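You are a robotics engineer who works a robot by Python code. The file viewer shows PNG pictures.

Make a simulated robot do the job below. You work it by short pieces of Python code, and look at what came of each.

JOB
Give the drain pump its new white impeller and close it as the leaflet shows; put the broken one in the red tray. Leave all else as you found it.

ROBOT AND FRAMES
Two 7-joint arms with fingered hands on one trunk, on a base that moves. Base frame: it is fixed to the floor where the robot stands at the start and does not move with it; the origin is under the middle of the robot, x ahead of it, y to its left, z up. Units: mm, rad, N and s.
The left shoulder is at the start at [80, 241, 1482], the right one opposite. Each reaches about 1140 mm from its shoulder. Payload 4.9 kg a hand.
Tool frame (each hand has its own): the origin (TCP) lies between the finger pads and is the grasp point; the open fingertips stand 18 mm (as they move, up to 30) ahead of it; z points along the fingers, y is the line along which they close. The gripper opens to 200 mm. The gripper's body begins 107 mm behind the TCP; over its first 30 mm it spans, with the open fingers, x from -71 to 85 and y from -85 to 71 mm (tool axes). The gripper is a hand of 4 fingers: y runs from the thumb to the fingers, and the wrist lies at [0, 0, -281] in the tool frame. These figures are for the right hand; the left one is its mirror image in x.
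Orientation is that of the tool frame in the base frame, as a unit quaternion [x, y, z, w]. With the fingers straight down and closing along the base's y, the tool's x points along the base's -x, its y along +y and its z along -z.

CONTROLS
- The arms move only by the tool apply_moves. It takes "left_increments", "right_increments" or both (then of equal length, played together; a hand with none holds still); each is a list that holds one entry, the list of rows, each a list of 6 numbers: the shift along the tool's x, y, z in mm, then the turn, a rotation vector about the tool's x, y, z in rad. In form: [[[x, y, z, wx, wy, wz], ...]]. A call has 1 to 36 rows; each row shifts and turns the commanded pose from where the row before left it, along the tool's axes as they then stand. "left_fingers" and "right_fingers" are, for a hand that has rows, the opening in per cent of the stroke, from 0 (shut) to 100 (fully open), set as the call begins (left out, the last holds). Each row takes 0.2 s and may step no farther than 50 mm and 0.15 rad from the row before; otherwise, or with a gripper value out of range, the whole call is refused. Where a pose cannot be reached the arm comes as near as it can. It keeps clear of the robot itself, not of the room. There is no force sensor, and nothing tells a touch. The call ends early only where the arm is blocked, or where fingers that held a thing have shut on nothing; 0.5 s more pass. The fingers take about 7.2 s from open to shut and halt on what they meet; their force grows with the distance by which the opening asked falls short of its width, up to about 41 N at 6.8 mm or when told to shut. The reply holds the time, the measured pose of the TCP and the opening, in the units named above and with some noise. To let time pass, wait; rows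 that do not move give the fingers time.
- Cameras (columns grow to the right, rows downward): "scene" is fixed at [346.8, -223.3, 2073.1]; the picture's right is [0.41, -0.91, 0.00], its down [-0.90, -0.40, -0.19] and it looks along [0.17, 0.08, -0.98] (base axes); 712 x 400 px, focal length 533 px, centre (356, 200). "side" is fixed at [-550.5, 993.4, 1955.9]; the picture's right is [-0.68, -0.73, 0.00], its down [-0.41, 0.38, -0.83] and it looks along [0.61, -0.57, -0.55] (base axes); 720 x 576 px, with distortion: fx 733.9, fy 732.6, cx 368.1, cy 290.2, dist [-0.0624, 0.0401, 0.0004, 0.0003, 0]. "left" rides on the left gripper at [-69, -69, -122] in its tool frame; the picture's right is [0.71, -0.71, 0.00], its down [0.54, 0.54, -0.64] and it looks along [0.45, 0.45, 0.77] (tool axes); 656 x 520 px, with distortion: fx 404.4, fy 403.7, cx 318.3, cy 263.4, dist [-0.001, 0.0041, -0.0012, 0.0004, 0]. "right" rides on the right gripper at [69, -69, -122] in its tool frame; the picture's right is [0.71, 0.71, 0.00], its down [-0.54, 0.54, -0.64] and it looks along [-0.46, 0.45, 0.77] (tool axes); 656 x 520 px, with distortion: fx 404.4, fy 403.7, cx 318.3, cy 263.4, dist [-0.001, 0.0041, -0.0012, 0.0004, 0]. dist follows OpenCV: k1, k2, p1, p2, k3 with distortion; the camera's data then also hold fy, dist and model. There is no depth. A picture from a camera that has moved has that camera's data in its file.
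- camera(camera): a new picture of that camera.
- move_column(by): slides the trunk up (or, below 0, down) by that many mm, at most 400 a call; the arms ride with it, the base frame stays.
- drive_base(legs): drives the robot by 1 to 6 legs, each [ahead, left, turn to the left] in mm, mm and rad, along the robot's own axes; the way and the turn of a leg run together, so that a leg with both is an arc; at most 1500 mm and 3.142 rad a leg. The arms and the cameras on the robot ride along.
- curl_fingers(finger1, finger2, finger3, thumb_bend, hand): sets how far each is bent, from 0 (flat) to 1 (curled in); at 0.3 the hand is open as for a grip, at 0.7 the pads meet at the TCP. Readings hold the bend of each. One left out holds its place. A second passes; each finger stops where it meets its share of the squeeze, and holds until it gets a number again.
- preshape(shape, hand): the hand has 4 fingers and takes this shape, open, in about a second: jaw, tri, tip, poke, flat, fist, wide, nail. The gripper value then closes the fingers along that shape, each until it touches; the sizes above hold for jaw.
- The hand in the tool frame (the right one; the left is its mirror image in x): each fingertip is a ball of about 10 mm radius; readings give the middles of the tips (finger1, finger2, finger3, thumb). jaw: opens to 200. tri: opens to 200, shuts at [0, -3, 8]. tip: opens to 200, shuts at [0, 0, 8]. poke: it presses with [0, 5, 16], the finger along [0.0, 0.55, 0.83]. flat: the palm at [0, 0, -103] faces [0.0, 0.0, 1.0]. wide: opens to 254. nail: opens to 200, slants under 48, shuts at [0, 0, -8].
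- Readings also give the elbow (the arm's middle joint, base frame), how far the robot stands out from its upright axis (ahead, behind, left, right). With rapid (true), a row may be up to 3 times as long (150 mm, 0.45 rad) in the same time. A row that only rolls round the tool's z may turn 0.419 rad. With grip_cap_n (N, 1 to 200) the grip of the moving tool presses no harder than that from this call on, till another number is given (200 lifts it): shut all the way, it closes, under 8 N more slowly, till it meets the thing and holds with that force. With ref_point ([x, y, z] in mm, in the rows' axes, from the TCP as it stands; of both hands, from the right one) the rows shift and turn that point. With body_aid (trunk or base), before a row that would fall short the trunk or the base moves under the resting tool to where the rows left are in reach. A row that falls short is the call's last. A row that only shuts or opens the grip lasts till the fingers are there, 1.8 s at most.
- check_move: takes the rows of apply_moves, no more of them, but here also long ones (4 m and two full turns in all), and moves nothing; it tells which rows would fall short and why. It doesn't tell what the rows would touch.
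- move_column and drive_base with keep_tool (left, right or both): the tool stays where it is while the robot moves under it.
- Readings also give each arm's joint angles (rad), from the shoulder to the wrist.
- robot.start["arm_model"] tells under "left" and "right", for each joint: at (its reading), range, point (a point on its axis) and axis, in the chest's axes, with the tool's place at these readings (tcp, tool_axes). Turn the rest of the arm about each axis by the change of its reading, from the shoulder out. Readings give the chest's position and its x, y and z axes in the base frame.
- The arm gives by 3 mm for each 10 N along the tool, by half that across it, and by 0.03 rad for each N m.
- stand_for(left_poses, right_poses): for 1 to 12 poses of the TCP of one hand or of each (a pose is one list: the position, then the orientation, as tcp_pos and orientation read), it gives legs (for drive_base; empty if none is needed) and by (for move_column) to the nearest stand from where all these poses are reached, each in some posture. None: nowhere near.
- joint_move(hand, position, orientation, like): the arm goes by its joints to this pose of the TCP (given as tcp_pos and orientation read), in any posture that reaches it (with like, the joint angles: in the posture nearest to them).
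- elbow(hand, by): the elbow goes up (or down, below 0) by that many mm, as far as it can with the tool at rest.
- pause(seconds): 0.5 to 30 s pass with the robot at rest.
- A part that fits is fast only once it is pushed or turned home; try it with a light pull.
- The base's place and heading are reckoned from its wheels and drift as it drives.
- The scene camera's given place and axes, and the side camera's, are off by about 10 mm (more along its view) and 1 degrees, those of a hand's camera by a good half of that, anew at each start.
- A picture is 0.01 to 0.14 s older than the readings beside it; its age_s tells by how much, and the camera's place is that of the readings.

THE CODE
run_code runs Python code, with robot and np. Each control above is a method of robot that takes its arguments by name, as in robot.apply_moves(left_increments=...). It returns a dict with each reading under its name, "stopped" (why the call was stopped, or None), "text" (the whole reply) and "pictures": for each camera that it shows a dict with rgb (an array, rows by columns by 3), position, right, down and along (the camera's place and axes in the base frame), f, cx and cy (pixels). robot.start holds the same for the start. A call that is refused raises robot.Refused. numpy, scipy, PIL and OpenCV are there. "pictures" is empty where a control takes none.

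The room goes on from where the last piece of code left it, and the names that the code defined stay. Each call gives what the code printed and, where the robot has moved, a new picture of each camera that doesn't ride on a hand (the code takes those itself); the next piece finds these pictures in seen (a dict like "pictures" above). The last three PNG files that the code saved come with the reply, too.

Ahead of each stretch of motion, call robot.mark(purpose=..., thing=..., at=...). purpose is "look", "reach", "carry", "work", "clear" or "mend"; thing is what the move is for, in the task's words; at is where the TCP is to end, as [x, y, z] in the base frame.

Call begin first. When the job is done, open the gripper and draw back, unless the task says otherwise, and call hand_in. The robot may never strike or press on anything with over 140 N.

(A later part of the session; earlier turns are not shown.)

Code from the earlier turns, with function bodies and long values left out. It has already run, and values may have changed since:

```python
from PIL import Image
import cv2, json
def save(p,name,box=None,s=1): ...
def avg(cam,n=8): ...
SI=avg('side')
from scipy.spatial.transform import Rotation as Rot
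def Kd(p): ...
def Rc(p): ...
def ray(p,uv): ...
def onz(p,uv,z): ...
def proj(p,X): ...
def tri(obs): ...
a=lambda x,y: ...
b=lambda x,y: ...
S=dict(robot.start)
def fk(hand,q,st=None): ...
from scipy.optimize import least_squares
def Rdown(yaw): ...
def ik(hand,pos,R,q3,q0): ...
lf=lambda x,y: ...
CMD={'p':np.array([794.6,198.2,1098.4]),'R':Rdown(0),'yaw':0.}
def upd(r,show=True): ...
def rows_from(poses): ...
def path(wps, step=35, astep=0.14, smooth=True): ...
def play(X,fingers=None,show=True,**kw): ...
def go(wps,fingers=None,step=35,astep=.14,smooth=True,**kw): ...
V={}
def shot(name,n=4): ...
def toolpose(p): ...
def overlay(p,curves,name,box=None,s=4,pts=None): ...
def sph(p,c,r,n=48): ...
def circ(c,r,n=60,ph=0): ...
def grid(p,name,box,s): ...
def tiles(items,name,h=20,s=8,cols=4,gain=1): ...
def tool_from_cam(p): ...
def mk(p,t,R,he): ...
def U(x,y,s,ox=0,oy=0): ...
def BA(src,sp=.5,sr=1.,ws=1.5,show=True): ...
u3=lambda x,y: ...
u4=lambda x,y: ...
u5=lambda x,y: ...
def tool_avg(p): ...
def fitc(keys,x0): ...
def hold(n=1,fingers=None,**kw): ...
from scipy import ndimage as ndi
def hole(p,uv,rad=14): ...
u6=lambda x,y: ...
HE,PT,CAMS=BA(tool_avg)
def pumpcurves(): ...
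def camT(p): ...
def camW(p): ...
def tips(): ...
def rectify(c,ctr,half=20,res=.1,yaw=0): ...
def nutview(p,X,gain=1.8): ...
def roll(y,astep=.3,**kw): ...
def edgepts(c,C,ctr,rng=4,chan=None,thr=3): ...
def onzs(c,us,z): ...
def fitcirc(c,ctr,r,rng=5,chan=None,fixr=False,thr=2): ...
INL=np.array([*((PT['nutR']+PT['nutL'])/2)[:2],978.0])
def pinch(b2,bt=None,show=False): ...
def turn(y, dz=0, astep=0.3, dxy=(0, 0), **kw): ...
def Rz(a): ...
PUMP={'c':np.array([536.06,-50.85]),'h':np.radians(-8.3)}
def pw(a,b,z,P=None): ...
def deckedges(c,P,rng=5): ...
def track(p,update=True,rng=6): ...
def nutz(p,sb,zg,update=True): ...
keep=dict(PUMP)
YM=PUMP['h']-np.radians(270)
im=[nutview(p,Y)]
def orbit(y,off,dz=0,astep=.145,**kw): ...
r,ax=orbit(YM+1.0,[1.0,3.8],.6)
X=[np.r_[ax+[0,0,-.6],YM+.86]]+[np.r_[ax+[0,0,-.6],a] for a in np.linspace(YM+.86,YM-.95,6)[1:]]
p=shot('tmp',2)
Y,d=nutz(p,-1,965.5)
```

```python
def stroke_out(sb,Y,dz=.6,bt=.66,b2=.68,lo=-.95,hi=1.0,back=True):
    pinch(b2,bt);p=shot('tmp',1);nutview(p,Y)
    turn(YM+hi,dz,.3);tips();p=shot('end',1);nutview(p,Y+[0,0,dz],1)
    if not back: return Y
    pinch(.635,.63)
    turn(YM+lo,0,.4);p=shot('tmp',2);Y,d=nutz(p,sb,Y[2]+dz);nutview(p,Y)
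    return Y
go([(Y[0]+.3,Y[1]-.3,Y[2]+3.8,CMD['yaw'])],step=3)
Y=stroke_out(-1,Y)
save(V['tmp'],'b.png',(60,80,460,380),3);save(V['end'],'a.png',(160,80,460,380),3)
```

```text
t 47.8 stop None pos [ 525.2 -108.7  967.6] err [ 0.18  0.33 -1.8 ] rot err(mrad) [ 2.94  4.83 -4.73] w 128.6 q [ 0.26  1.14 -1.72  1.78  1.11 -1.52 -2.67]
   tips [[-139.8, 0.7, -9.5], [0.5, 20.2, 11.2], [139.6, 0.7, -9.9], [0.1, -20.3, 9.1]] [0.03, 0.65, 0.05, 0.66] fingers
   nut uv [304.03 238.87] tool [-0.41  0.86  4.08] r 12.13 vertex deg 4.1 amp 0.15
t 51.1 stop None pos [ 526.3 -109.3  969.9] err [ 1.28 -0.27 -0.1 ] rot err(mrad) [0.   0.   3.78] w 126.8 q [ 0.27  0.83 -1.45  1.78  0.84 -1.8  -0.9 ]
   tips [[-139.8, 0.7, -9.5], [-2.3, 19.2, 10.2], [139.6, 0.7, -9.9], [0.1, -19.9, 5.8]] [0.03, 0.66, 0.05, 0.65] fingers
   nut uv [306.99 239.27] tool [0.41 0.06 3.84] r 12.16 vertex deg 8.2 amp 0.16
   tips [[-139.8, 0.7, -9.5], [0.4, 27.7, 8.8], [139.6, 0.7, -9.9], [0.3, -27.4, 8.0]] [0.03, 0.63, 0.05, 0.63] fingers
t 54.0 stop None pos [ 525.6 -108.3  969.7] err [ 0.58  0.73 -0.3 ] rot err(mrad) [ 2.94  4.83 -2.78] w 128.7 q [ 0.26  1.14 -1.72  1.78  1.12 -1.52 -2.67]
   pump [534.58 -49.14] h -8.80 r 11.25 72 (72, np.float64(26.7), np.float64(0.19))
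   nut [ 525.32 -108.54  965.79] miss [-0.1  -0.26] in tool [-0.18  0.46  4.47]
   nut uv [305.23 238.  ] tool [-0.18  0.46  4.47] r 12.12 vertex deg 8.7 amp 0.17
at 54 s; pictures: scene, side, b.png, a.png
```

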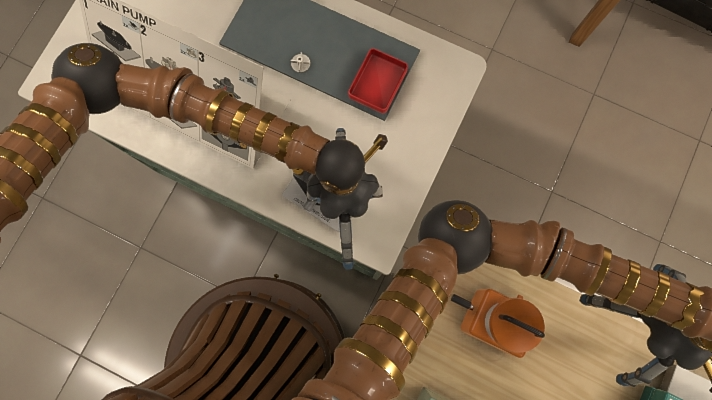

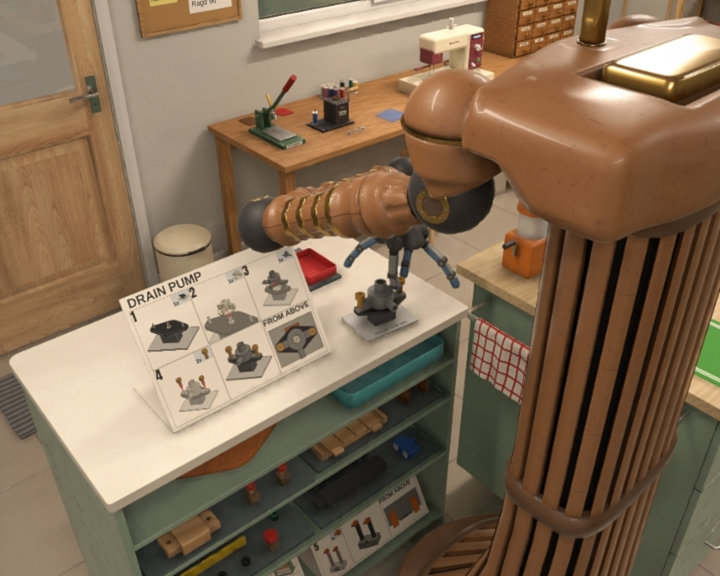

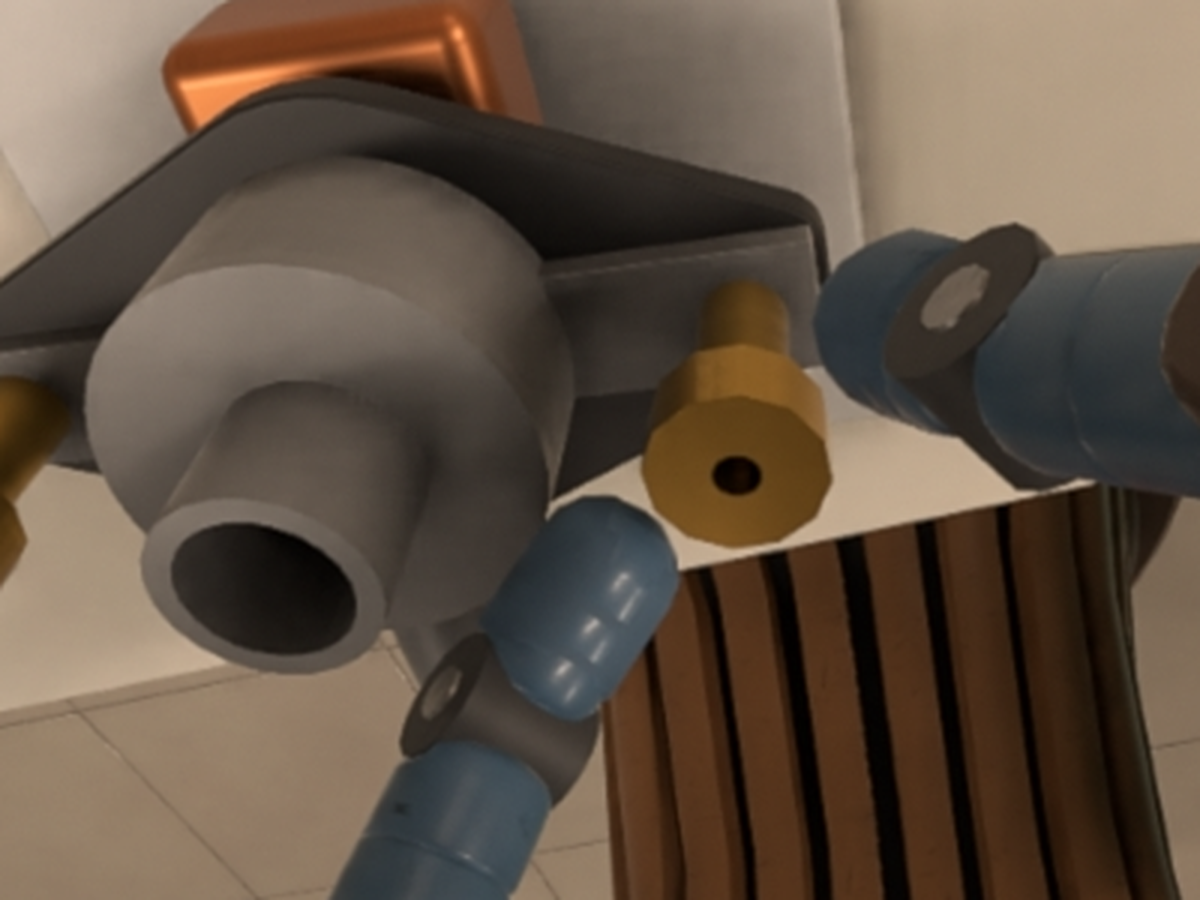

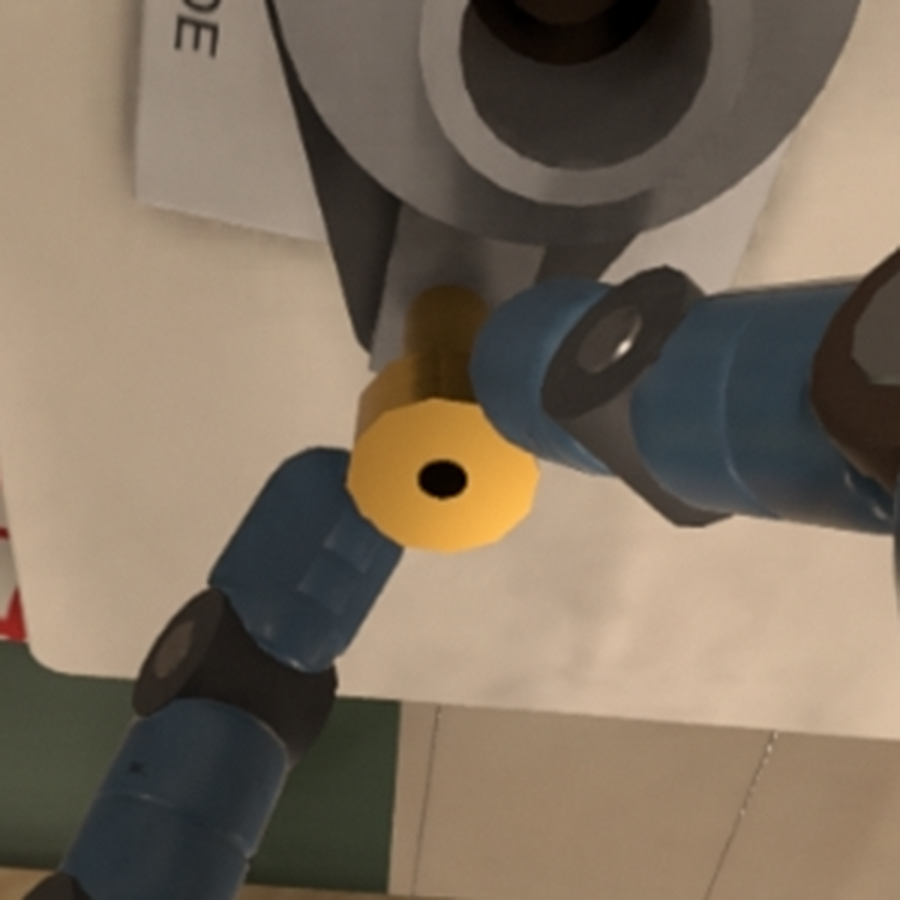

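```python
src=np.float32([lf(45,400),lf(892,65),lf(1103,662),lf(322,1065)]);Hh=cv2.getPerspectiveTransform(src,np.float32([[0,0],[1470,0],[1470,1050],[0,1050]]))
Image.fromarray(cv2.warpPerspective(SI['rgb'],Hh,(1470,1050),flags=cv2.INTER_LANCZOS4)).save('a.png')
for i in range(3):
    Y=stroke_out(-1,Y,dz=.3,lo=-1.0,hi=1.02)
    if np.linalg.norm(Y[:2]-CMD['p'][:2])>2.5: break
save(V['tmp'],'b.png',(230,130,400,290),6)
```

```text
tips [[-139.8, 0.7, -9.5], [1.2, 19.8, 11.3], [139.6, 0.7, -9.9], [0.0, -19.8, 8.2]] [0.03, 0.65, 0.05, 0.66] fingers
   nut uv [304.9  238.45] tool [-0.18  0.63  4.34] r 12.18 vertex deg 8.6 amp 0.17
t 57.3 stop None pos [ 525.  -109.5  969.3] err [-0.02 -0.47 -1.  ] rot err(mrad) [0.15 6.32 2.75] w 127.1 q [ 0.26  0.84 -1.45  1.78  0.86 -1.8  -0.87]
   tips [[-139.8, 0.7, -9.5], [0.6, 18.8, 10.5], [139.6, 0.7, -9.9], [-0.1, -19.8, 6.6]] [0.03, 0.65, 0.05, 0.65] fingers
   nut uv [307.67 238.  ] tool [ 0.49 -0.21  4.46] r 12.18 vertex deg -13.1 amp 0.14
   tips [[-139.8, 0.7, -9.5], [-0.3, 27.9, 9.0], [139.6, 0.7, -9.9], [0.0, -27.1, 7.6]] [0.03, 0.63, 0.05, 0.63] fingers
t 60.2 stop None pos [ 525.1 -109.4  968.8] err [ 0.08 -0.37 -1.5 ] rot err(mrad) [-0.43  1.96 -3.76] w 128.6 q [ 0.26  1.15 -1.73  1.78  1.13 -1.51 -2.72]
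   pump [534.82 -50.17] h -8.71 r 11.18 72 (68, np.float64(26.44), np.float64(0.14))
   nut [ 525.78 -109.29  966.17] miss [0.02 0.04] in tool [-0.53  0.07  3.46]
   nut uv [305.19 238.47] tool [-0.53  0.07  3.46] r 12.05 vertex deg -12.4 amp 0.16
   tips [[-139.8, 0.7, -9.5], [-0.4, 20.0, 11.2], [139.6, 0.7, -9.9], [-0.4, -20.3, 8.6]] [0.03, 0.65, 0.05, 0.66] fingers
   nut uv [305.47 237.91] tool [-0.74 -0.31  3.26] r 12.00 vertex deg -12.5 amp 0.16
t 63.6 stop None pos [ 524.6 -109.1  969.4] err [-0.42 -0.07 -1.2 ] rot err(mrad) [0.   0.   0.87] w 127.1 q [ 0.27  0.84 -1.46  1.78  0.85 -1.8  -0.87]
   tips [[-139.8, 0.7, -9.5], [1.8, 19.7, 10.2], [139.6, 0.7, -9.9], [0.0, -20.1, 7.0]] [0.03, 0.65, 0.05, 0.65] fingers
   nut uv [308.55 239.66] tool [ 0.93 -0.26  3.76] r 12.16 vertex deg -10.9 amp 0.14
   tips [[-139.8, 0.7, -9.5], [0.1, 26.4, 8.7], [139.6, 0.7, -9.9], [0.6, -28.1, 7.8]] [0.03, 0.63, 0.05, 0.63] fingers
t 66.3 stop None pos [ 524.9 -109.7  969.4] err [-0.12 -0.67 -1.2 ] rot err(mrad) [ 4.34 -1.1  -3.76] w 128.7 q [ 0.25  1.15 -1.73  1.78  1.12 -1.51 -2.71]
   pump [535.2  -49.98] h -8.80 r 11.18 72 (67, np.float64(26.34), np.float64(0.14))
   nut [ 526.08 -109.02  966.5 ] miss [0.04 0.1 ] in tool [-0.87  0.14  3.55]
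   nut uv [304.43 237.93] tool [-0.87  0.14  3.55] r 12.06 vertex deg -10.9 amp 0.17
   tips [[-139.8, 0.7, -9.5], [0.6, 19.8, 10.6], [139.6, 0.7, -9.9], [-0.1, -20.3, 8.0]] [0.03, 0.65, 0.05, 0.66] fingers
   nut uv [303.94 237.56] tool [-1.2   0.06  3.39] r 12.00 vertex deg -10.8 amp 0.17
t 69.6 stop None pos [ 522.3 -107.8  970. ] err [-2.72  1.23 -0.9 ] rot err(mrad) [0.83 8.2  7.19] w 127.3 q [ 0.27  0.84 -1.45  1.78  0.86 -1.8  -0.87]
   tips [[-139.8, 0.7, -9.5], [1.4, 18.3, 10.1], [139.6, 0.7, -9.9], [-0.2, -20.3, 9.8]] [0.03, 0.66, 0.05, 0.67] fingers
   nut uv [311.38 240.44] tool [ 1.65 -1.1   3.16] r 12.11 vertex deg -2.0 amp 0.15
   tips [[-139.8, 0.7, -9.5], [0.9, 26.6, 8.1], [139.6, 0.7, -9.9], [0.2, -27.1, 9.1]] [0.03, 0.63, 0.05, 0.64] fingers
t 72.6 stop None pos [ 524.5 -109.5  968.6] err [-0.52 -0.47 -2.3 ] rot err(mrad) [ 4.34 -1.1  -3.76] w 128.6 q [ 0.25  1.16 -1.74  1.78  1.13 -1.51 -2.71]
   pump [535.19 -50.25] h -8.82 r 11.18 72 (68, np.float64(26.35), np.float64(0.14))
   nut [ 526.07 -109.27  966.69] miss [0.06 0.13] in tool [-1.3  -0.63  2.97]
   nut uv [304.97 237.05] tool [-1.3  -0.63  2.97] r 12.05 vertex deg -1.6 amp 0.16
at 73 s; pictures: scene, side, a.png, b.png
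```

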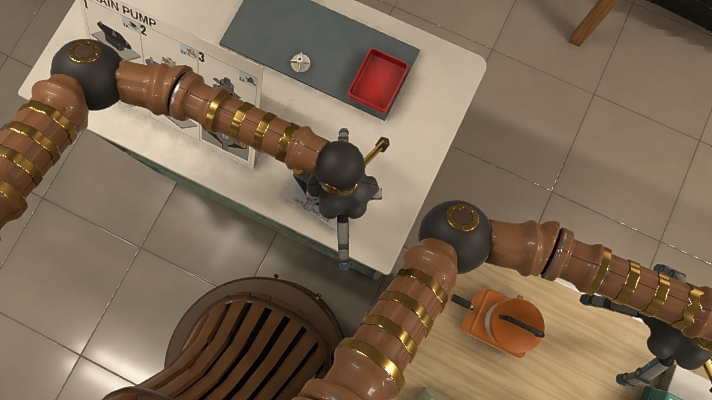

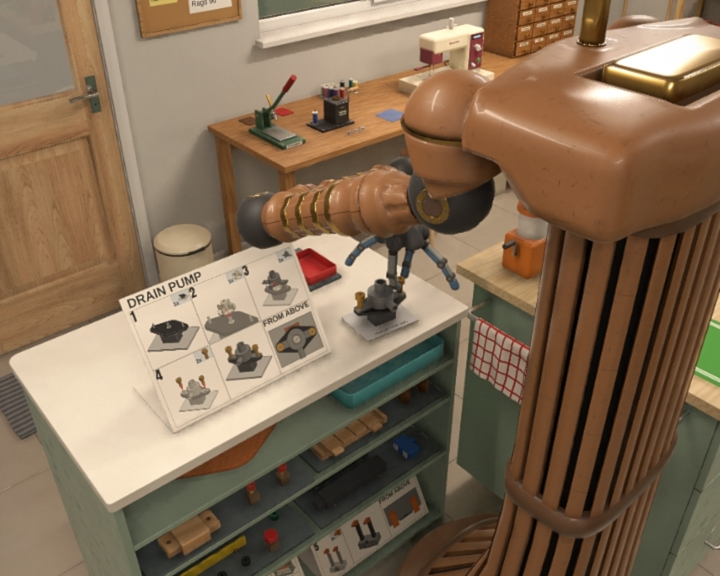

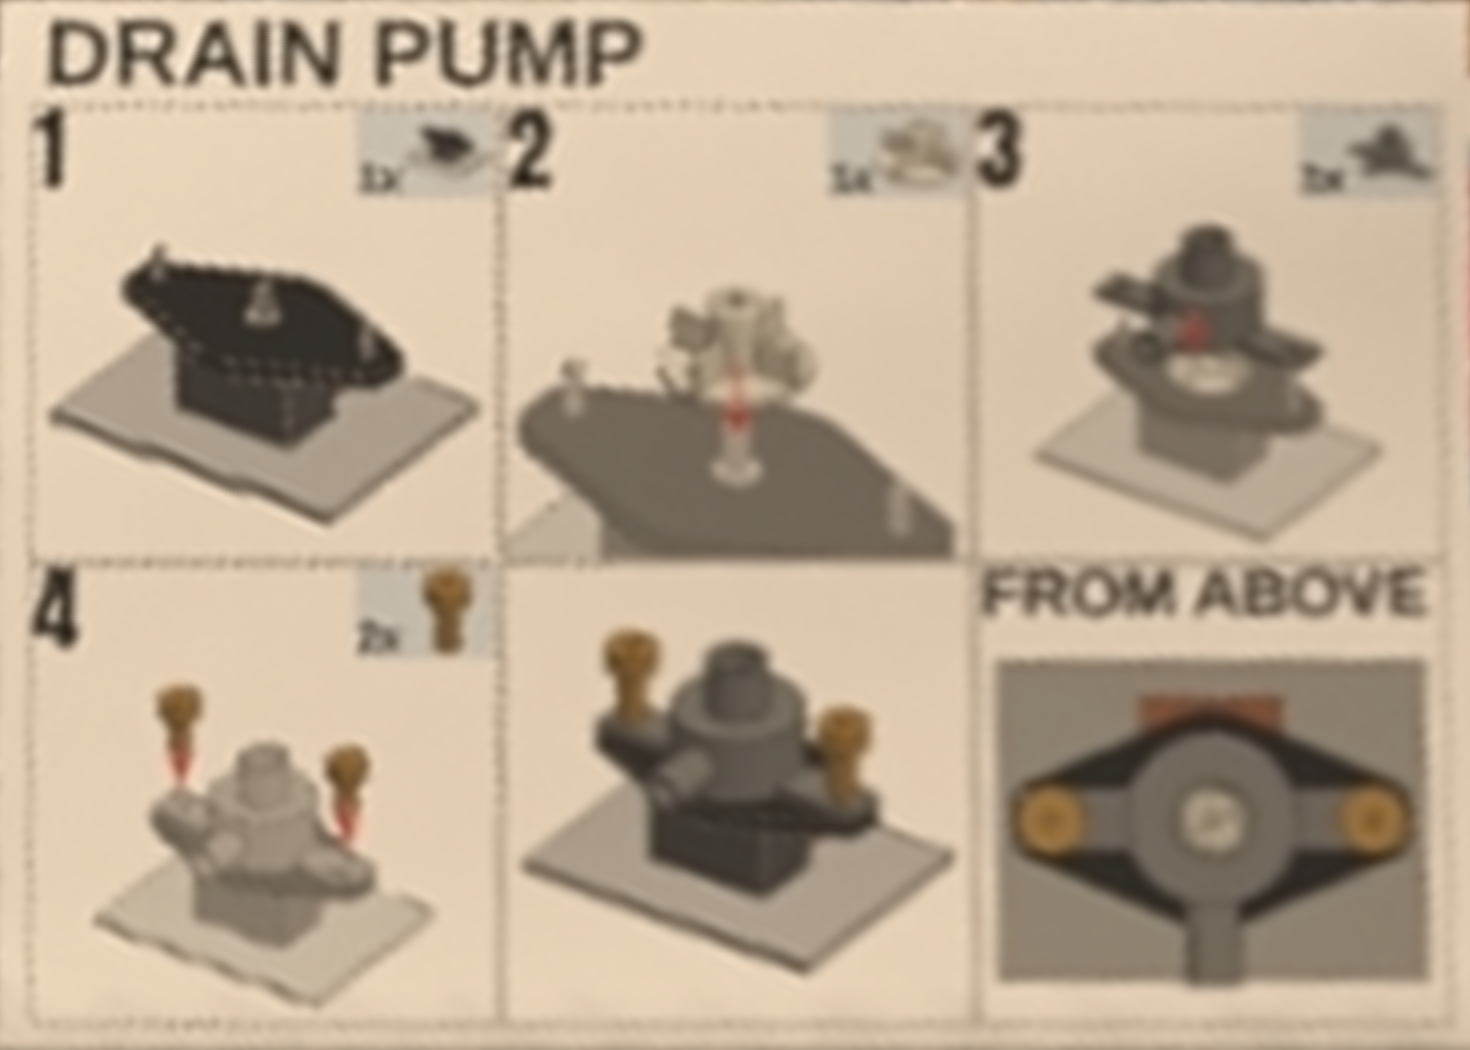

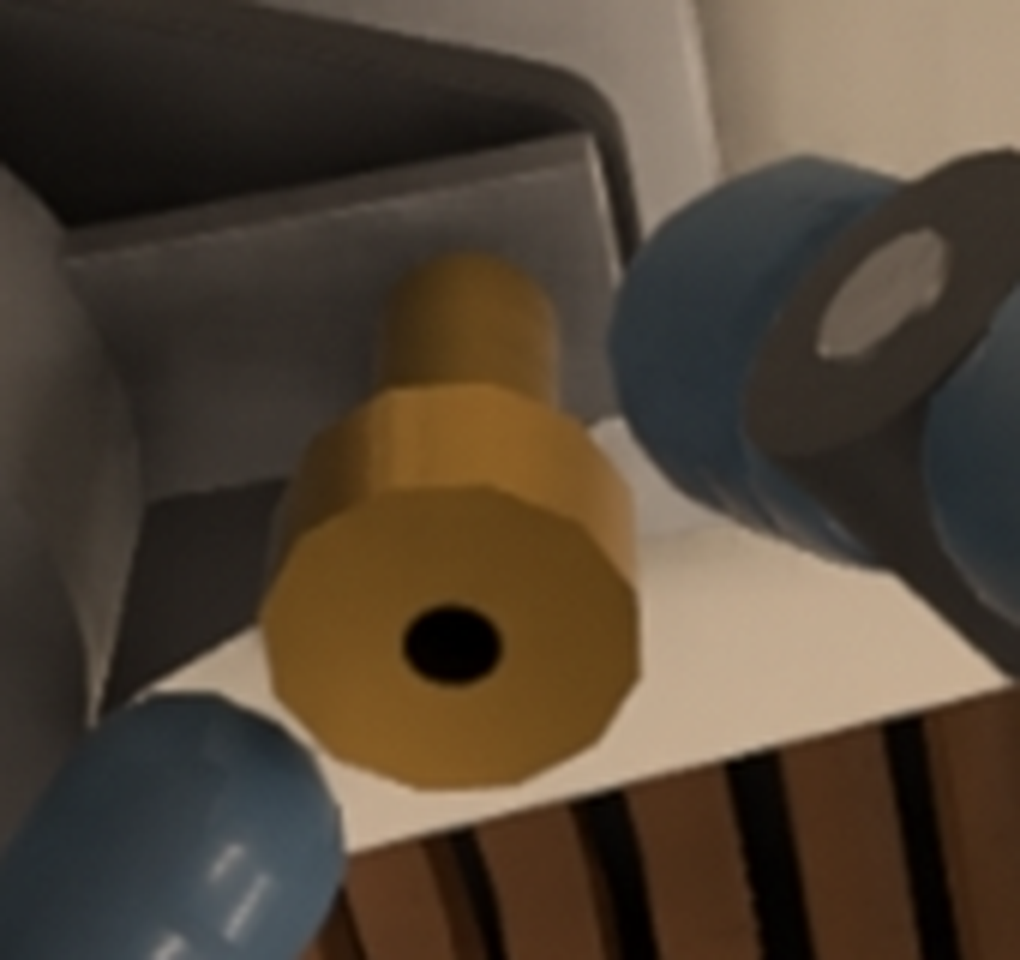

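```python
def nut_end(p,sb,zg):
    # height of the nut from the inlet alone; the camera's height is taken from the inlet's size
    c=camW(p);ctr,r,n=fitcirc(c,np.r_[PUMP['c'],978],11.2,7,1)
    o=c['position'];c['position']=np.r_[PUMP['c'],978]+(o-ctr)*11.2/r
    X=pw(0,sb*59.85,zg);u=hole(p,proj(c,X)[0]);o,v=ray(c,u);s=((X-o)[:2]@v[:2])/(v[:2]@v[:2]);Yy=o+s*v
    return Yy,(Yy-X)[:2],r,n
print(nut_end(V['end'],-1,966.7))
keep=dict(PUMP);PUMP.update(c=INL[:2].copy(),h=np.radians(-1.9));print(nut_end(V['g5'],-1,964.7));PUMP.update(keep)
import io,contextlib
def quiet(f,*a,**k):
    with contextlib.redirect_stdout(io.StringIO()): return f(*a,**k)
def phase(p,Y):
    b=io.StringIO()
    with contextlib.redirect_stdout(b): nutview(p,Y)
    return float(b.getvalue().split('vertex deg')[1].split()[0])
def tp(): return np.array(S['left_fingertips'])[[1,3]].ravel()
def stroke_out(sb,Y,lift=2.0,lo=-1.02,hi=1.04,bt=.66,b2=.68):
    quiet(pinch,b2,bt);t0=tp()
    r=turn(YM+hi,lift,.3,show=False);p=shot('end',2);Ye,miss,rr,n=nut_end(p,sb,Y[2]+1)
    print('t',S['time_s'],'tips',t0,tp(),'end z %.2f'%Ye[2],miss,'r %.2f'%rr,'tcp z',S['left_tcp_pos'][2])
    if Ye[2]-Y[2]>ENDTHR or r.get('stopped'): print('FREE?');return Y,True
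    quiet(pinch,.635,.63)
    tgt=np.r_[Y[:2]+[0,0],Y[2]+.3+4.2]-CMD['p'];tgt[:2]*=.5
    turn(YM+lo,tgt[2],.41,dxy=tgt[:2],show=False);p=shot('tmp',2);Y2,d=quiet(nutz,p,sb,Y[2]+.3)
    print('     nut',Y2,'rel',d,'h %.1f'%np.degrees(PUMP['h']),'phase',phase(p,Y2))
    return Y2,np.linalg.norm(d[:2])>3 or abs(Y2[2]-Y[2]-.3)>.8
ENDTHR=.6
for i in range(3):
    Y,stop=stroke_out(-1,Y)
    if stop: break
save(V['end'],'a.png',(160,20,460,320),3)
```

```text
(array([ 525.55, -109.42,  964.98]), array([-0.46, -0.03]), np.float64(11.22847833909037), 72)
(array([ 534.49, -108.17,  963.4 ]), array([-0.22, -0.03]), np.float64(11.201774528125137), 72)
t 76.1 tips [ -0.2  18.8  11.1   0.  -19.5   7.7] [ -4.1  18.1   9.9   0.  -19.5   7.7] end z 965.16 [-0.47 -0.04] r 11.24 tcp z 971.3
     nut [ 526.84 -109.64  967.1 ] rel [ 0.32  0.27 -2.16] h -8.8 phase 1.7
t 82.2 tips [  0.3  20.   10.6   0.1 -20.9   8.1] [  0.4  17.9   9.9  -0.6 -21.5   6.1] end z 965.43 [-0.29 -0.02] r 11.29 tcp z 972.7
     nut [ 526.27 -109.64  967.45] rel [ 0.91 -0.27 -1.38] h -8.9 phase 4.4
t 88.4 tips [ -0.3  20.   10.8   0.7 -19.9   9.8] [ -5.2  18.8   9.1   0.2 -20.2   8.1] end z 965.74 [-0.25 -0.02] r 11.26 tcp z 971.0
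     nut [ 526.01 -108.17  967.55] rel [-0.04  0.55 -3.28] h -8.8 phase 13.5
at 91 s; pictures: scene, side, a.png
```

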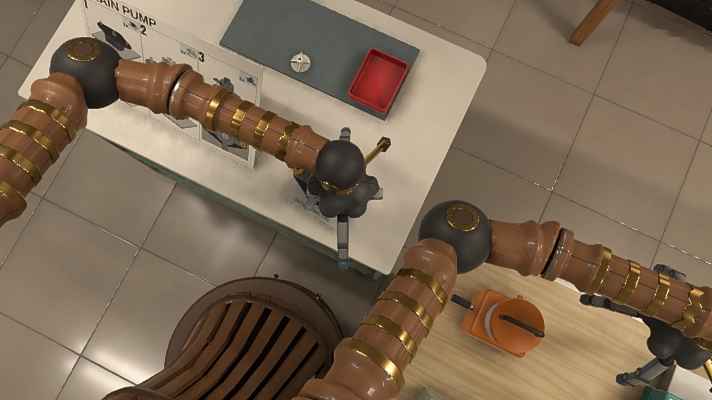

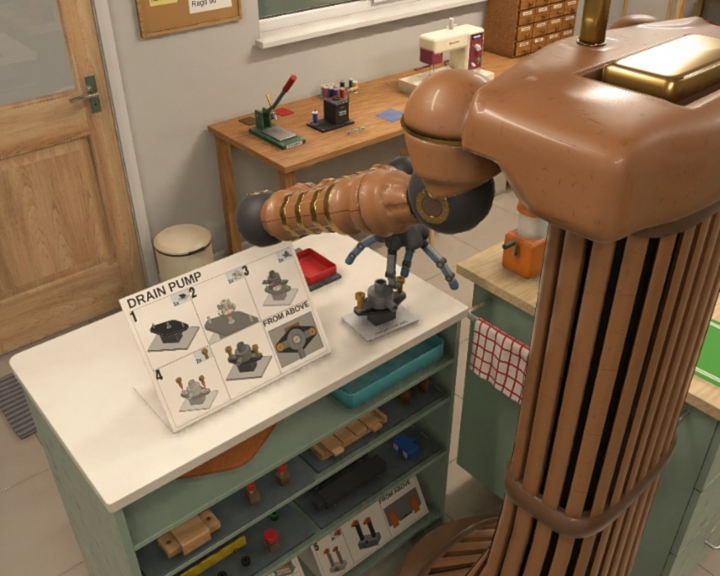

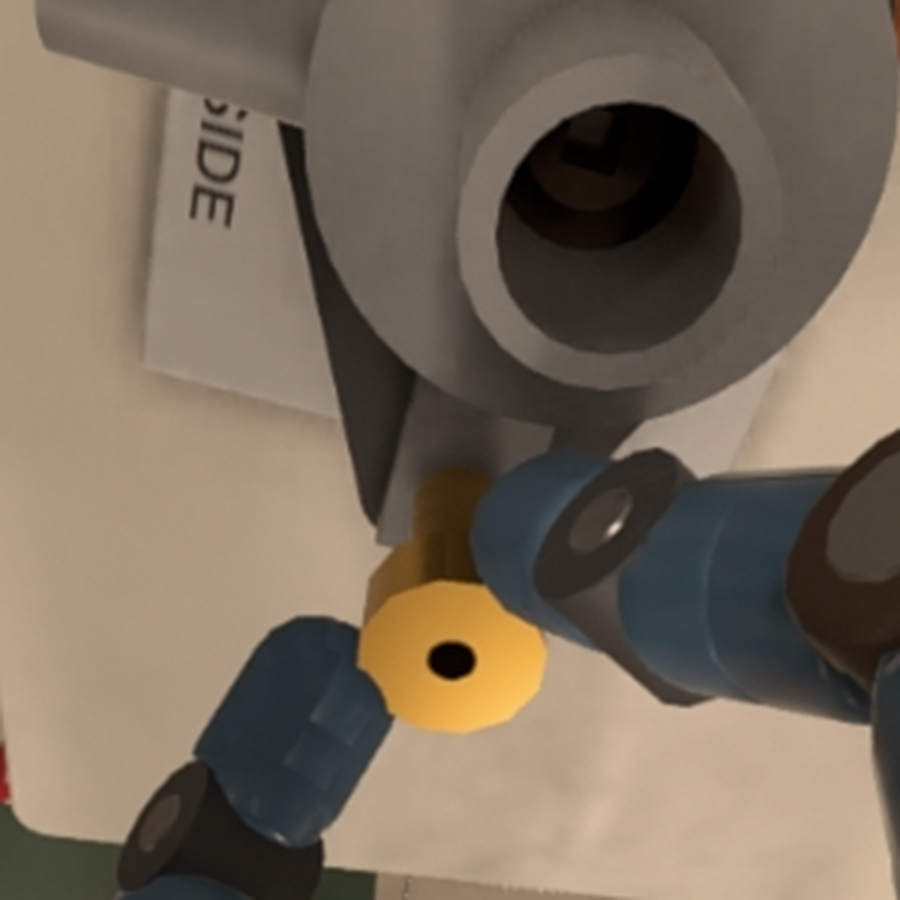

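```python
ENDTHR=-.8
for i in range(6):
    Y,stop=stroke_out(-1,Y,lift=2.5,lo=-1.05,hi=1.07)
    if stop: break
save(V['end'],'a.png',(160,20,460,320),3);save(V['tmp'],'b.png',(230,130,400,290),6)
```

```text
t 95.0 tips [  0.4  19.4  11.   -0.1 -20.1   8.4] [ -2.5  17.7   9.6   0.  -20.8   9. ] end z 965.99 [-0.4  -0.04] r 11.28 tcp z 973.0
     nut [ 525.98 -109.4   967.81] rel [ 0.52  0.17 -3.99] h -8.7 phase 7.9
t 101.5 tips [  0.2  20.1  11.5   0.2 -21.    8. ] [ -3.7  19.3  11.2   0.2 -19.    6.8] end z 966.31 [-0.46 -0.04] r 11.23 tcp z 971.7
     nut [ 526.02 -109.99  968.04] rel [ 0.7   0.45 -3.11] h -8.8 phase 14.3
t 107.9 tips [ -0.1  19.3  11.1  -0.2 -20.7   7.5] [  0.2  19.1  10.7  -0.2 -20.7   7.5] end z 966.55 [-0.28 -0.03] r 11.23 tcp z 972.8
     nut [ 525.74 -110.2   968.48] rel [-0.48  0.52 -2.77] h -8.8 phase -12.4
t 114.5 tips [  0.   21.2  11.9   0.1 -20.4   8.7] [  4.4  17.2   9.2  -0.5 -21.5   8.8] end z 966.85 [-0.37 -0.04] r 11.18 tcp z 972.8
     nut [ 525.59 -109.51  968.73] rel [ 0.61  1.31 -3.38] h -8.7 phase 3.3
t 121.0 tips [ -0.4  20.2  11.    0.4 -19.7   9.2] [ -2.9  17.7   8.9   0.4 -19.9   7.4] end z 967.22 [-2.76 -0.25] r 11.26 tcp z 973.7
     nut [ 525.3  -109.29  968.61] rel [ 0.34  1.85 -4.28] h -8.6 phase 11.9
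t 127.4 tips [  1.   20.9  10.1  -0.1 -20.    9.1] [  1.1  18.   10.   -0.4 -20.3   8.1] end z 968.25 [-1.57 -0.15] r 11.27 tcp z 974.1
FREE?
at 127 s; pictures: scene, side, a.png, b.png
```

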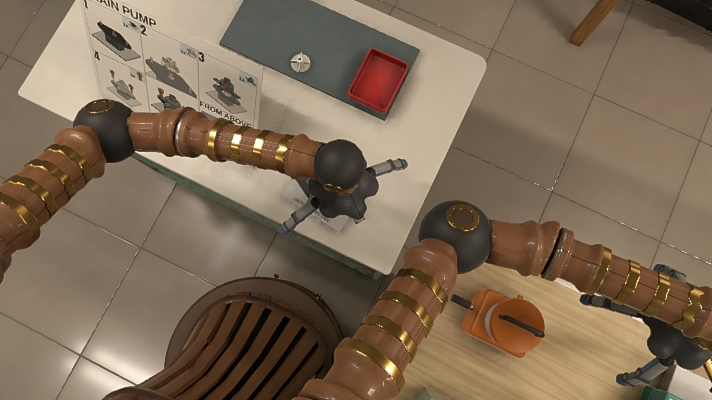

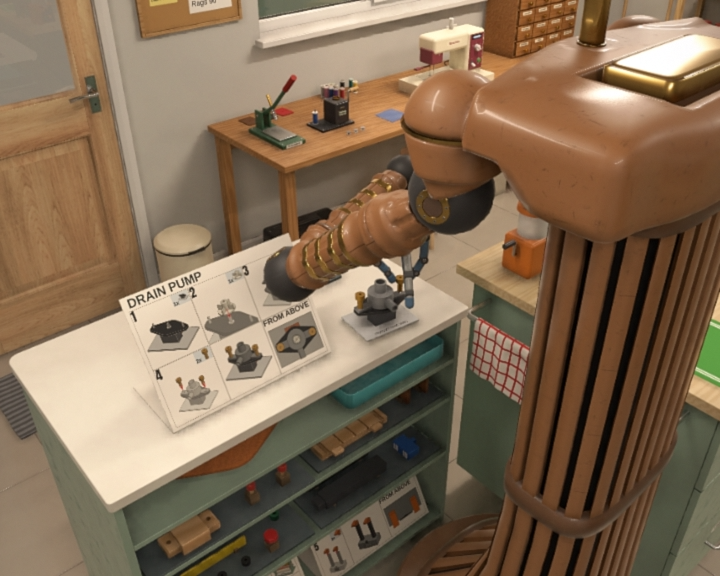

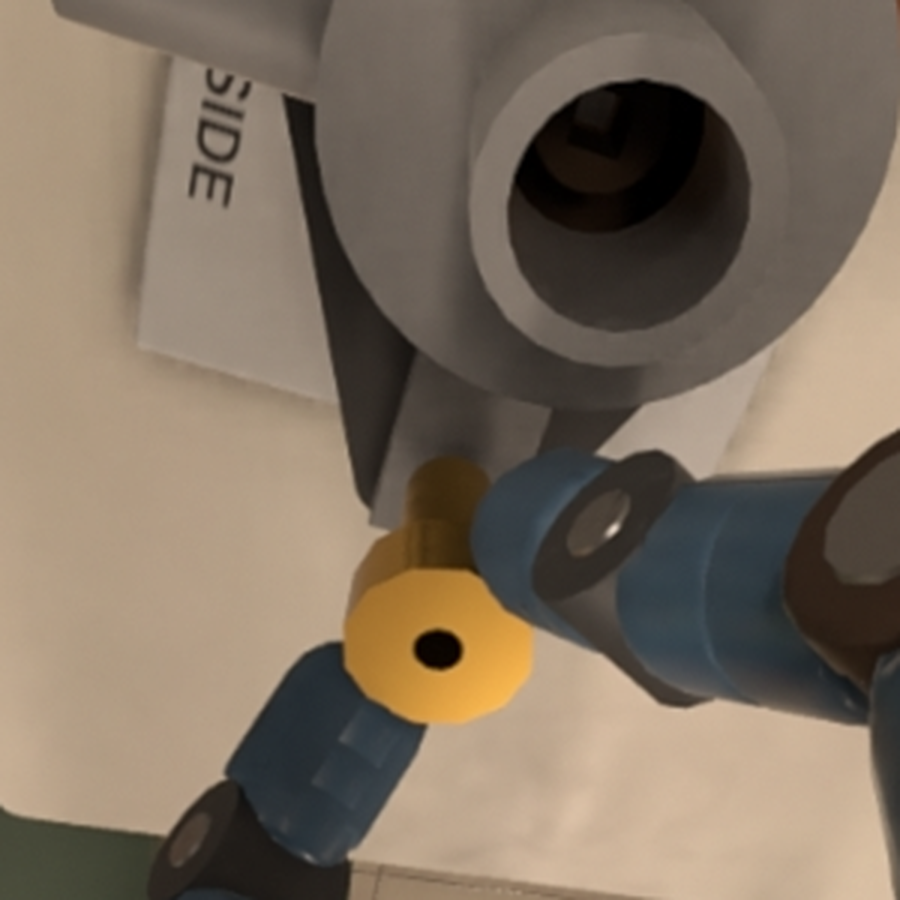

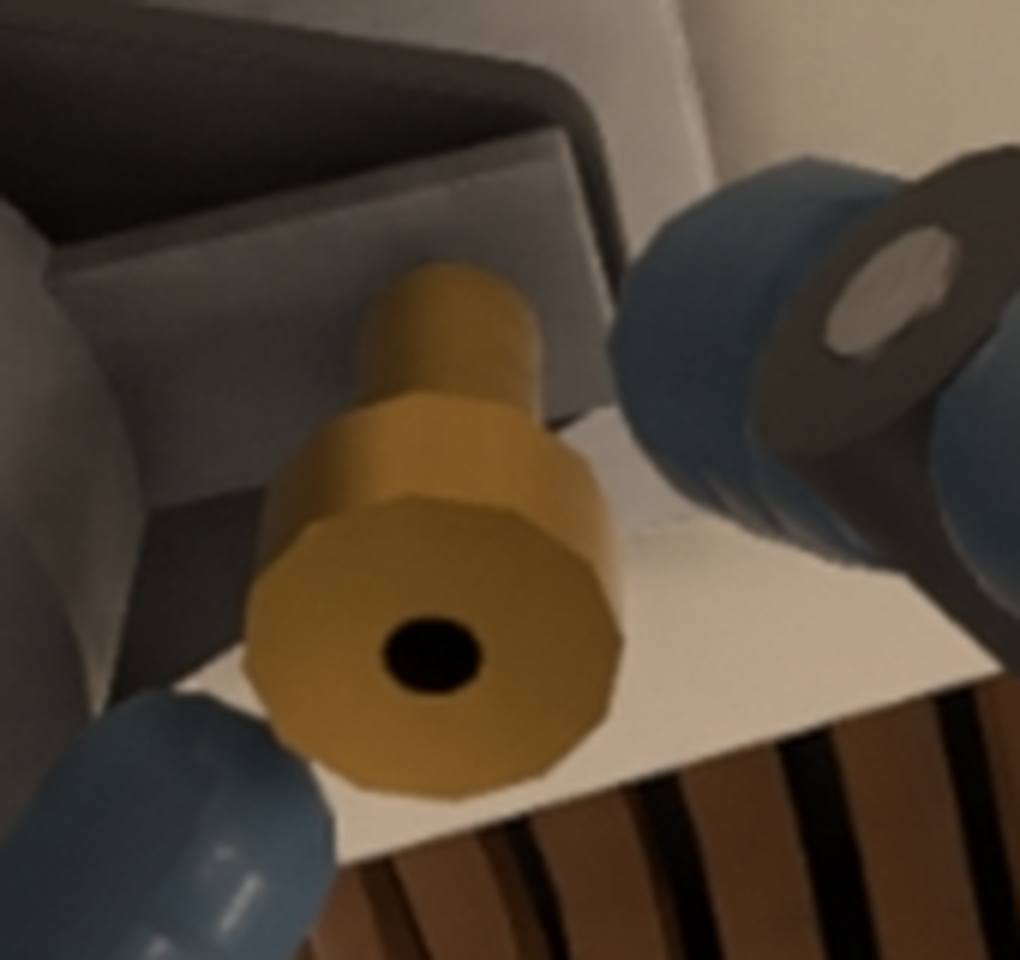

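```python
robot.mark(purpose='carry',thing='right thumb nut',at=[575,-190,910])
x,y,z=CMD['p'];go([(x,y,z+14,CMD['yaw'])],step=3);tips()
p=shot('n1');print(nut_end(p,-1,981));save(p,'a.png',(160,20,460,320),3)
```

```text
t 128.9 stop None pos [ 526.3 -110.9  988.4] err [ 0.56 -1.2  -1.33] rot err(mrad) [ 1.27 -2.53  3.36] w 127.4 q [ 0.26  0.89 -1.46  1.8   0.91 -1.8  -0.78]
   tips [[-139.8, 0.7, -9.5], [1.1, 18.0, 10.0], [139.6, 0.7, -9.9], [-0.4, -20.3, 8.1]] [0.03, 0.66, 0.05, 0.66] fingers
(array([ 523.92, -109.08,  982.72]), array([-1.58, -0.15]), np.float64(11.278622453675146), 72)
at 129 s; pictures: scene, side, a.png
```

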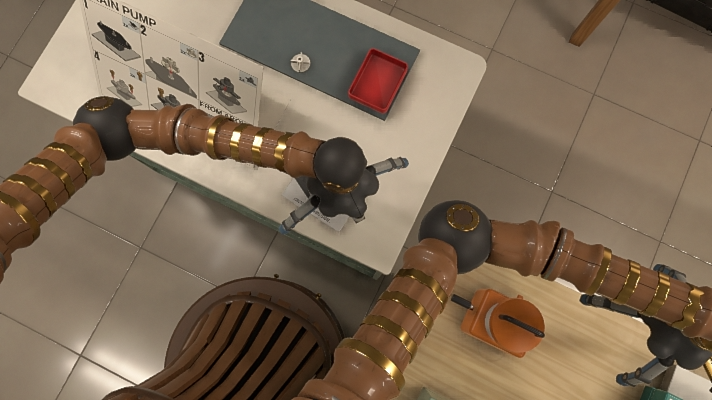

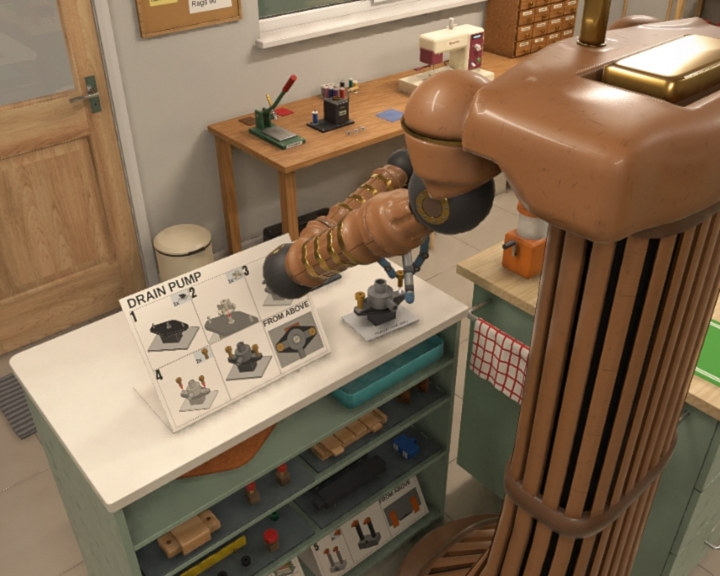

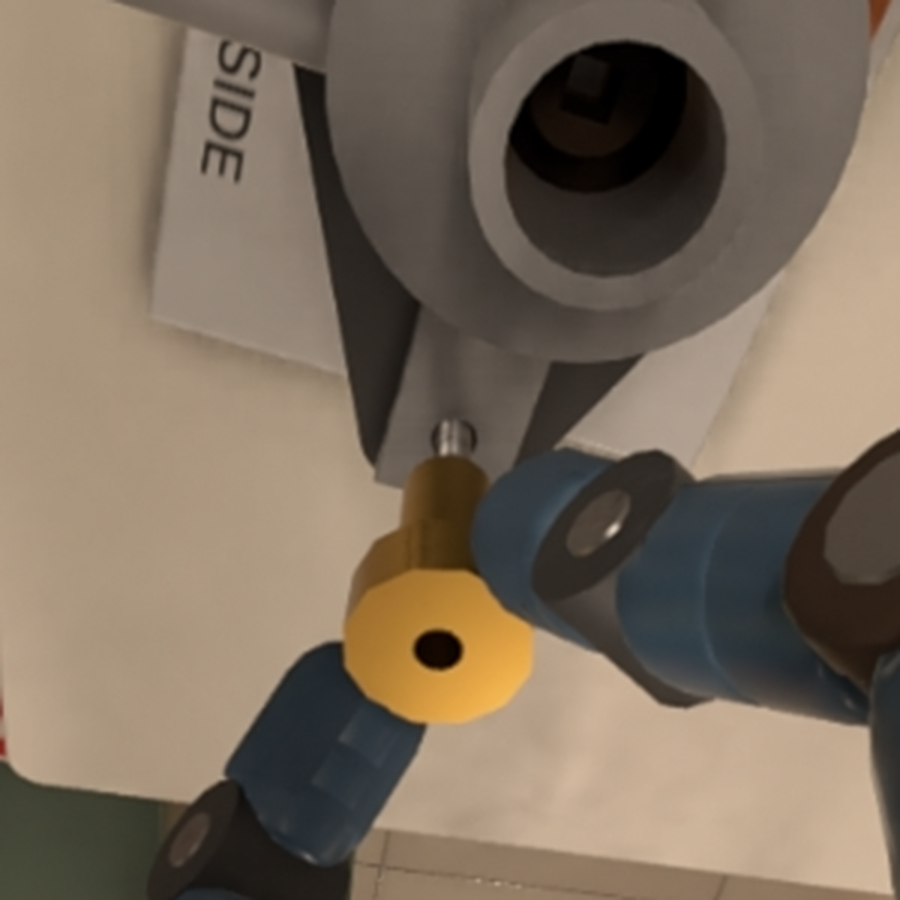

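```python
def edges2(g,uv,nv,rng,sign=None,thr=1):
    s=np.arange(-rng,rng+.01,.1);out=[]
    for u,d in zip(uv,nv):
        d=d/np.linalg.norm(d)
        if not(rng<u[0]<g.shape[1]-1-rng and rng<u[1]<g.shape[0]-1-rng): continue
        pr=ndi.map_coordinates(g,[u[1]+s*d[1],u[0]+s*d[0]],order=3,prefilter=False);gr=np.gradient(pr,.1);gr=abs(gr) if sign is None else gr*sign
        i=gr.argmax()
        if gr[i]>thr and 0<i<len(s)-1: out.append(u+s[i]*d)
    return np.array(out)
NL=40.
def nutpose(p,zt=None,L=None,show=True):
    # in a frame at the TCP with the base's axes
    L=L or NL;t,R=tool_avg(p);c=mk(p,np.zeros(3),R,HE);u=hole(p,(305,240),18);f=p['rgb'].astype(float)
    yel=ndi.gaussian_filter(f[...,0]-1.35*f[...,2],.6)
    top=onz(c,u,-4);C=circ(top,11.85,120);uv=proj(c,C);us=edges2(yel,uv,uv-u,3,-1,3);rr=np.linalg.norm(onzs(c,us,-4)-top,axis=1)
    r=rr[abs(rr-np.median(rr))<.35].mean();o=c['position'];top=o+(top-o)*RN/r
    if zt is not None: top=onz(c,u,zt)
    bot=top-[0,0,L];az=np.arctan2(*(o-bot)[[1,0]])
    for rg in (9,3):
        a=az+np.linspace(-1.25,1.25,40);C=bot+6.5*np.c_[np.cos(a),np.sin(a),0*a];uv=proj(c,C);us=edges2(yel,uv,uv-proj(c,bot),rg,-1,2);X=onzs(c,us,bot[2])[:,:2]
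        res=least_squares(lambda x:np.linalg.norm(X-x,axis=1)-6.5,bot[:2],loss='cauchy',f_scale=.15);bot[:2]=res.x
    if show: print('   r %.3f'%r,'top',top,'bot-top',(bot-top)[:2],'tool',(R.T@(bot-top))[:2],len(X),'res %.2f'%np.median(abs(res.fun)))
    return top,bot
RN=12.1
for k in ['g1','g3','g4','g5','g6','tmp','end','n1']: print(k,end='');nutpose(V[k])
# table's near and right edges
obsE=[]
for k in ['v3','v4','v6','g1','g3','g4','g5','g6','g7','tmp','end','n1']:
    c=camW(V[k]);g=ndi.gaussian_filter(c['rgb'].astype(float).mean(2),.7)
    for e,(A,B,nn) in enumerate([((427,-230,862),(437,60,862),(-1,0,0)),((450,-262,862),(800,-273,862),(0,-1,0))]):
        C=np.linspace(A,B,60);ok=((C-c['position'])@c['along'])>100;C=C[ok];uv=proj(c,C);us=edges2(g,uv,proj(c,C+nn)-uv,9,-1,14)
        if len(us)>10:
            X=onzs(c,us,862);d=X[:,0]-.034*X[:,1] if e==0 else X[:,1]+.034*(X[:,0]-500);m=abs(d-np.median(d))<1
            if m.sum()>10: obsE.append((k,e,c,us[m]));print(k,e,m.sum(),'%.2f'%np.median(d),'slope %.2f'%((c['position'][e]-X[m][:,e].mean())/(c['position'][2]-862)))
def f(x):
    return np.concatenate([(lambda X:X[:,0]-x[1]*X[:,1]-x[2] if e==0 else X[:,1]+x[1]*(X[:,0]-500)-x[3])(onzs(c,us,x[0])) for k,e,c,us in obsE])
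r=least_squares(f,[862,.034,435,-264]);print(r.x.round(4).tolist(),r.fun.std())
```

```text
g1   r 12.122 top [-0.72 -0.53 -3.77] bot-top [ 0.17 -0.08] tool [ 0.14 -0.38] 40 res 0.05
g3   r 12.171 top [-0.71  0.15 -3.27] bot-top [ 0.17 -0.06] tool [ 0.08 -0.32] 40 res 0.03
g4   r 12.244 top [-0.21  0.62 -2.53] bot-top [ 0.13 -0.07] tool [ 0.06 -0.03] 40 res 0.04
g5   r 12.399 top [-0.51  0.55 -0.99] bot-top [ 0.05 -0.12] tool [ 0.09 -0.14] 40 res 0.01
g6   r 12.194 top [ 0.15  0.63 -3.04] bot-top [ 0.04 -0.09] tool [ 0.12 -0.28] 40 res 0.04
tmp   r 12.122 top [ 0.67  1.67 -3.77] bot-top [ 0.04 -0.11] tool [-0.   -0.22] 40 res 0.05
end   r 12.201 top [-0.52  1.79 -2.97] bot-top [ 0.94 -0.11] tool [ 0.82 -0.38] 40 res 0.04
n1   r 12.203 top [-0.51  1.79 -2.94] bot-top [0.68 0.02] tool [ 0.5  -0.33] 40 res 0.04
v3 0 22 431.56 slope 0.65
v3 1 26 -263.46 slope 0.94
v4 0 34 431.01 slope 0.76
v4 1 20 -264.25 slope 0.76
v6 0 39 430.73 slope 0.78
v6 1 13 -265.06 slope 0.58
g1 0 29 432.29 slope 0.89
g1 1 15 -262.65 slope 0.66
g3 0 27 430.11 slope 0.89
g3 1 18 -263.48 slope 0.66
g4 0 31 431.84 slope 0.85
g4 1 16 -263.41 slope 0.87
g5 0 32 431.10 slope 0.43
g5 1 28 -262.89 slope 1.11
g6 0 29 430.90 slope 0.87
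g6 1 14 -263.77 slope 0.56
g7 0 22 431.01 slope 0.87
g7 1 17 -263.37 slope 0.56
tmp 0 19 430.28 slope 0.78
tmp 1 13 -263.30 slope 0.48
end 0 29 430.13 slope 0.39
end 1 31 -263.43 slope 1.06
n1 0 34 430.94 slope 0.36
n1 1 29 -264.56 slope 1.00
[861.251, 0.0387, 431.1101, -263.9626] 0.6425841707362157
at 129 s; pictures: none, as the robot has not moved
```

```python
robot.mark(purpose='carry',thing='right thumb nut',at=[595,-195,905])
x,y,z=CMD['p'];yw=CMD['yaw']
X=np.vstack([path([(x,y,z+5,yw),(585,-190,985,-3.45),(595,-195,925,-3.35)],step=16),[[595,-195,917,-3.35],[595,-195,912,-3.35],[595,-195,908.5,-3.35]]])
play(X);tips();p=shot('tmp',2);top0,bot0=nutpose(p);print(hole(p,(305,240)),hole(V['n1'],(305,240)))
save(p,'a.png',(160,60,460,320),3)
```

```text
t 132.4 stop None pos [ 595.4 -194.2  905.2] err [ 0.4  0.8 -3.3] rot err(mrad) [-1.99  0.21  0.12] w 127.4 q [-0.03  0.87 -1.31  1.32  0.83 -1.6  -0.54]
   tips [[-139.8, 0.7, -9.5], [1.1, 18.0, 10.0], [139.6, 0.7, -9.9], [-0.4, -20.3, 8.1]] [0.03, 0.66, 0.05, 0.66] fingers
   r 12.183 top [-1.11  1.27 -3.15] bot-top [0.47 0.12] tool [ 0.46 -0.34] 40 res 0.01
[305.6  236.11] [305.53 236.08]
at 132 s; pictures: scene, side, a.png
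```

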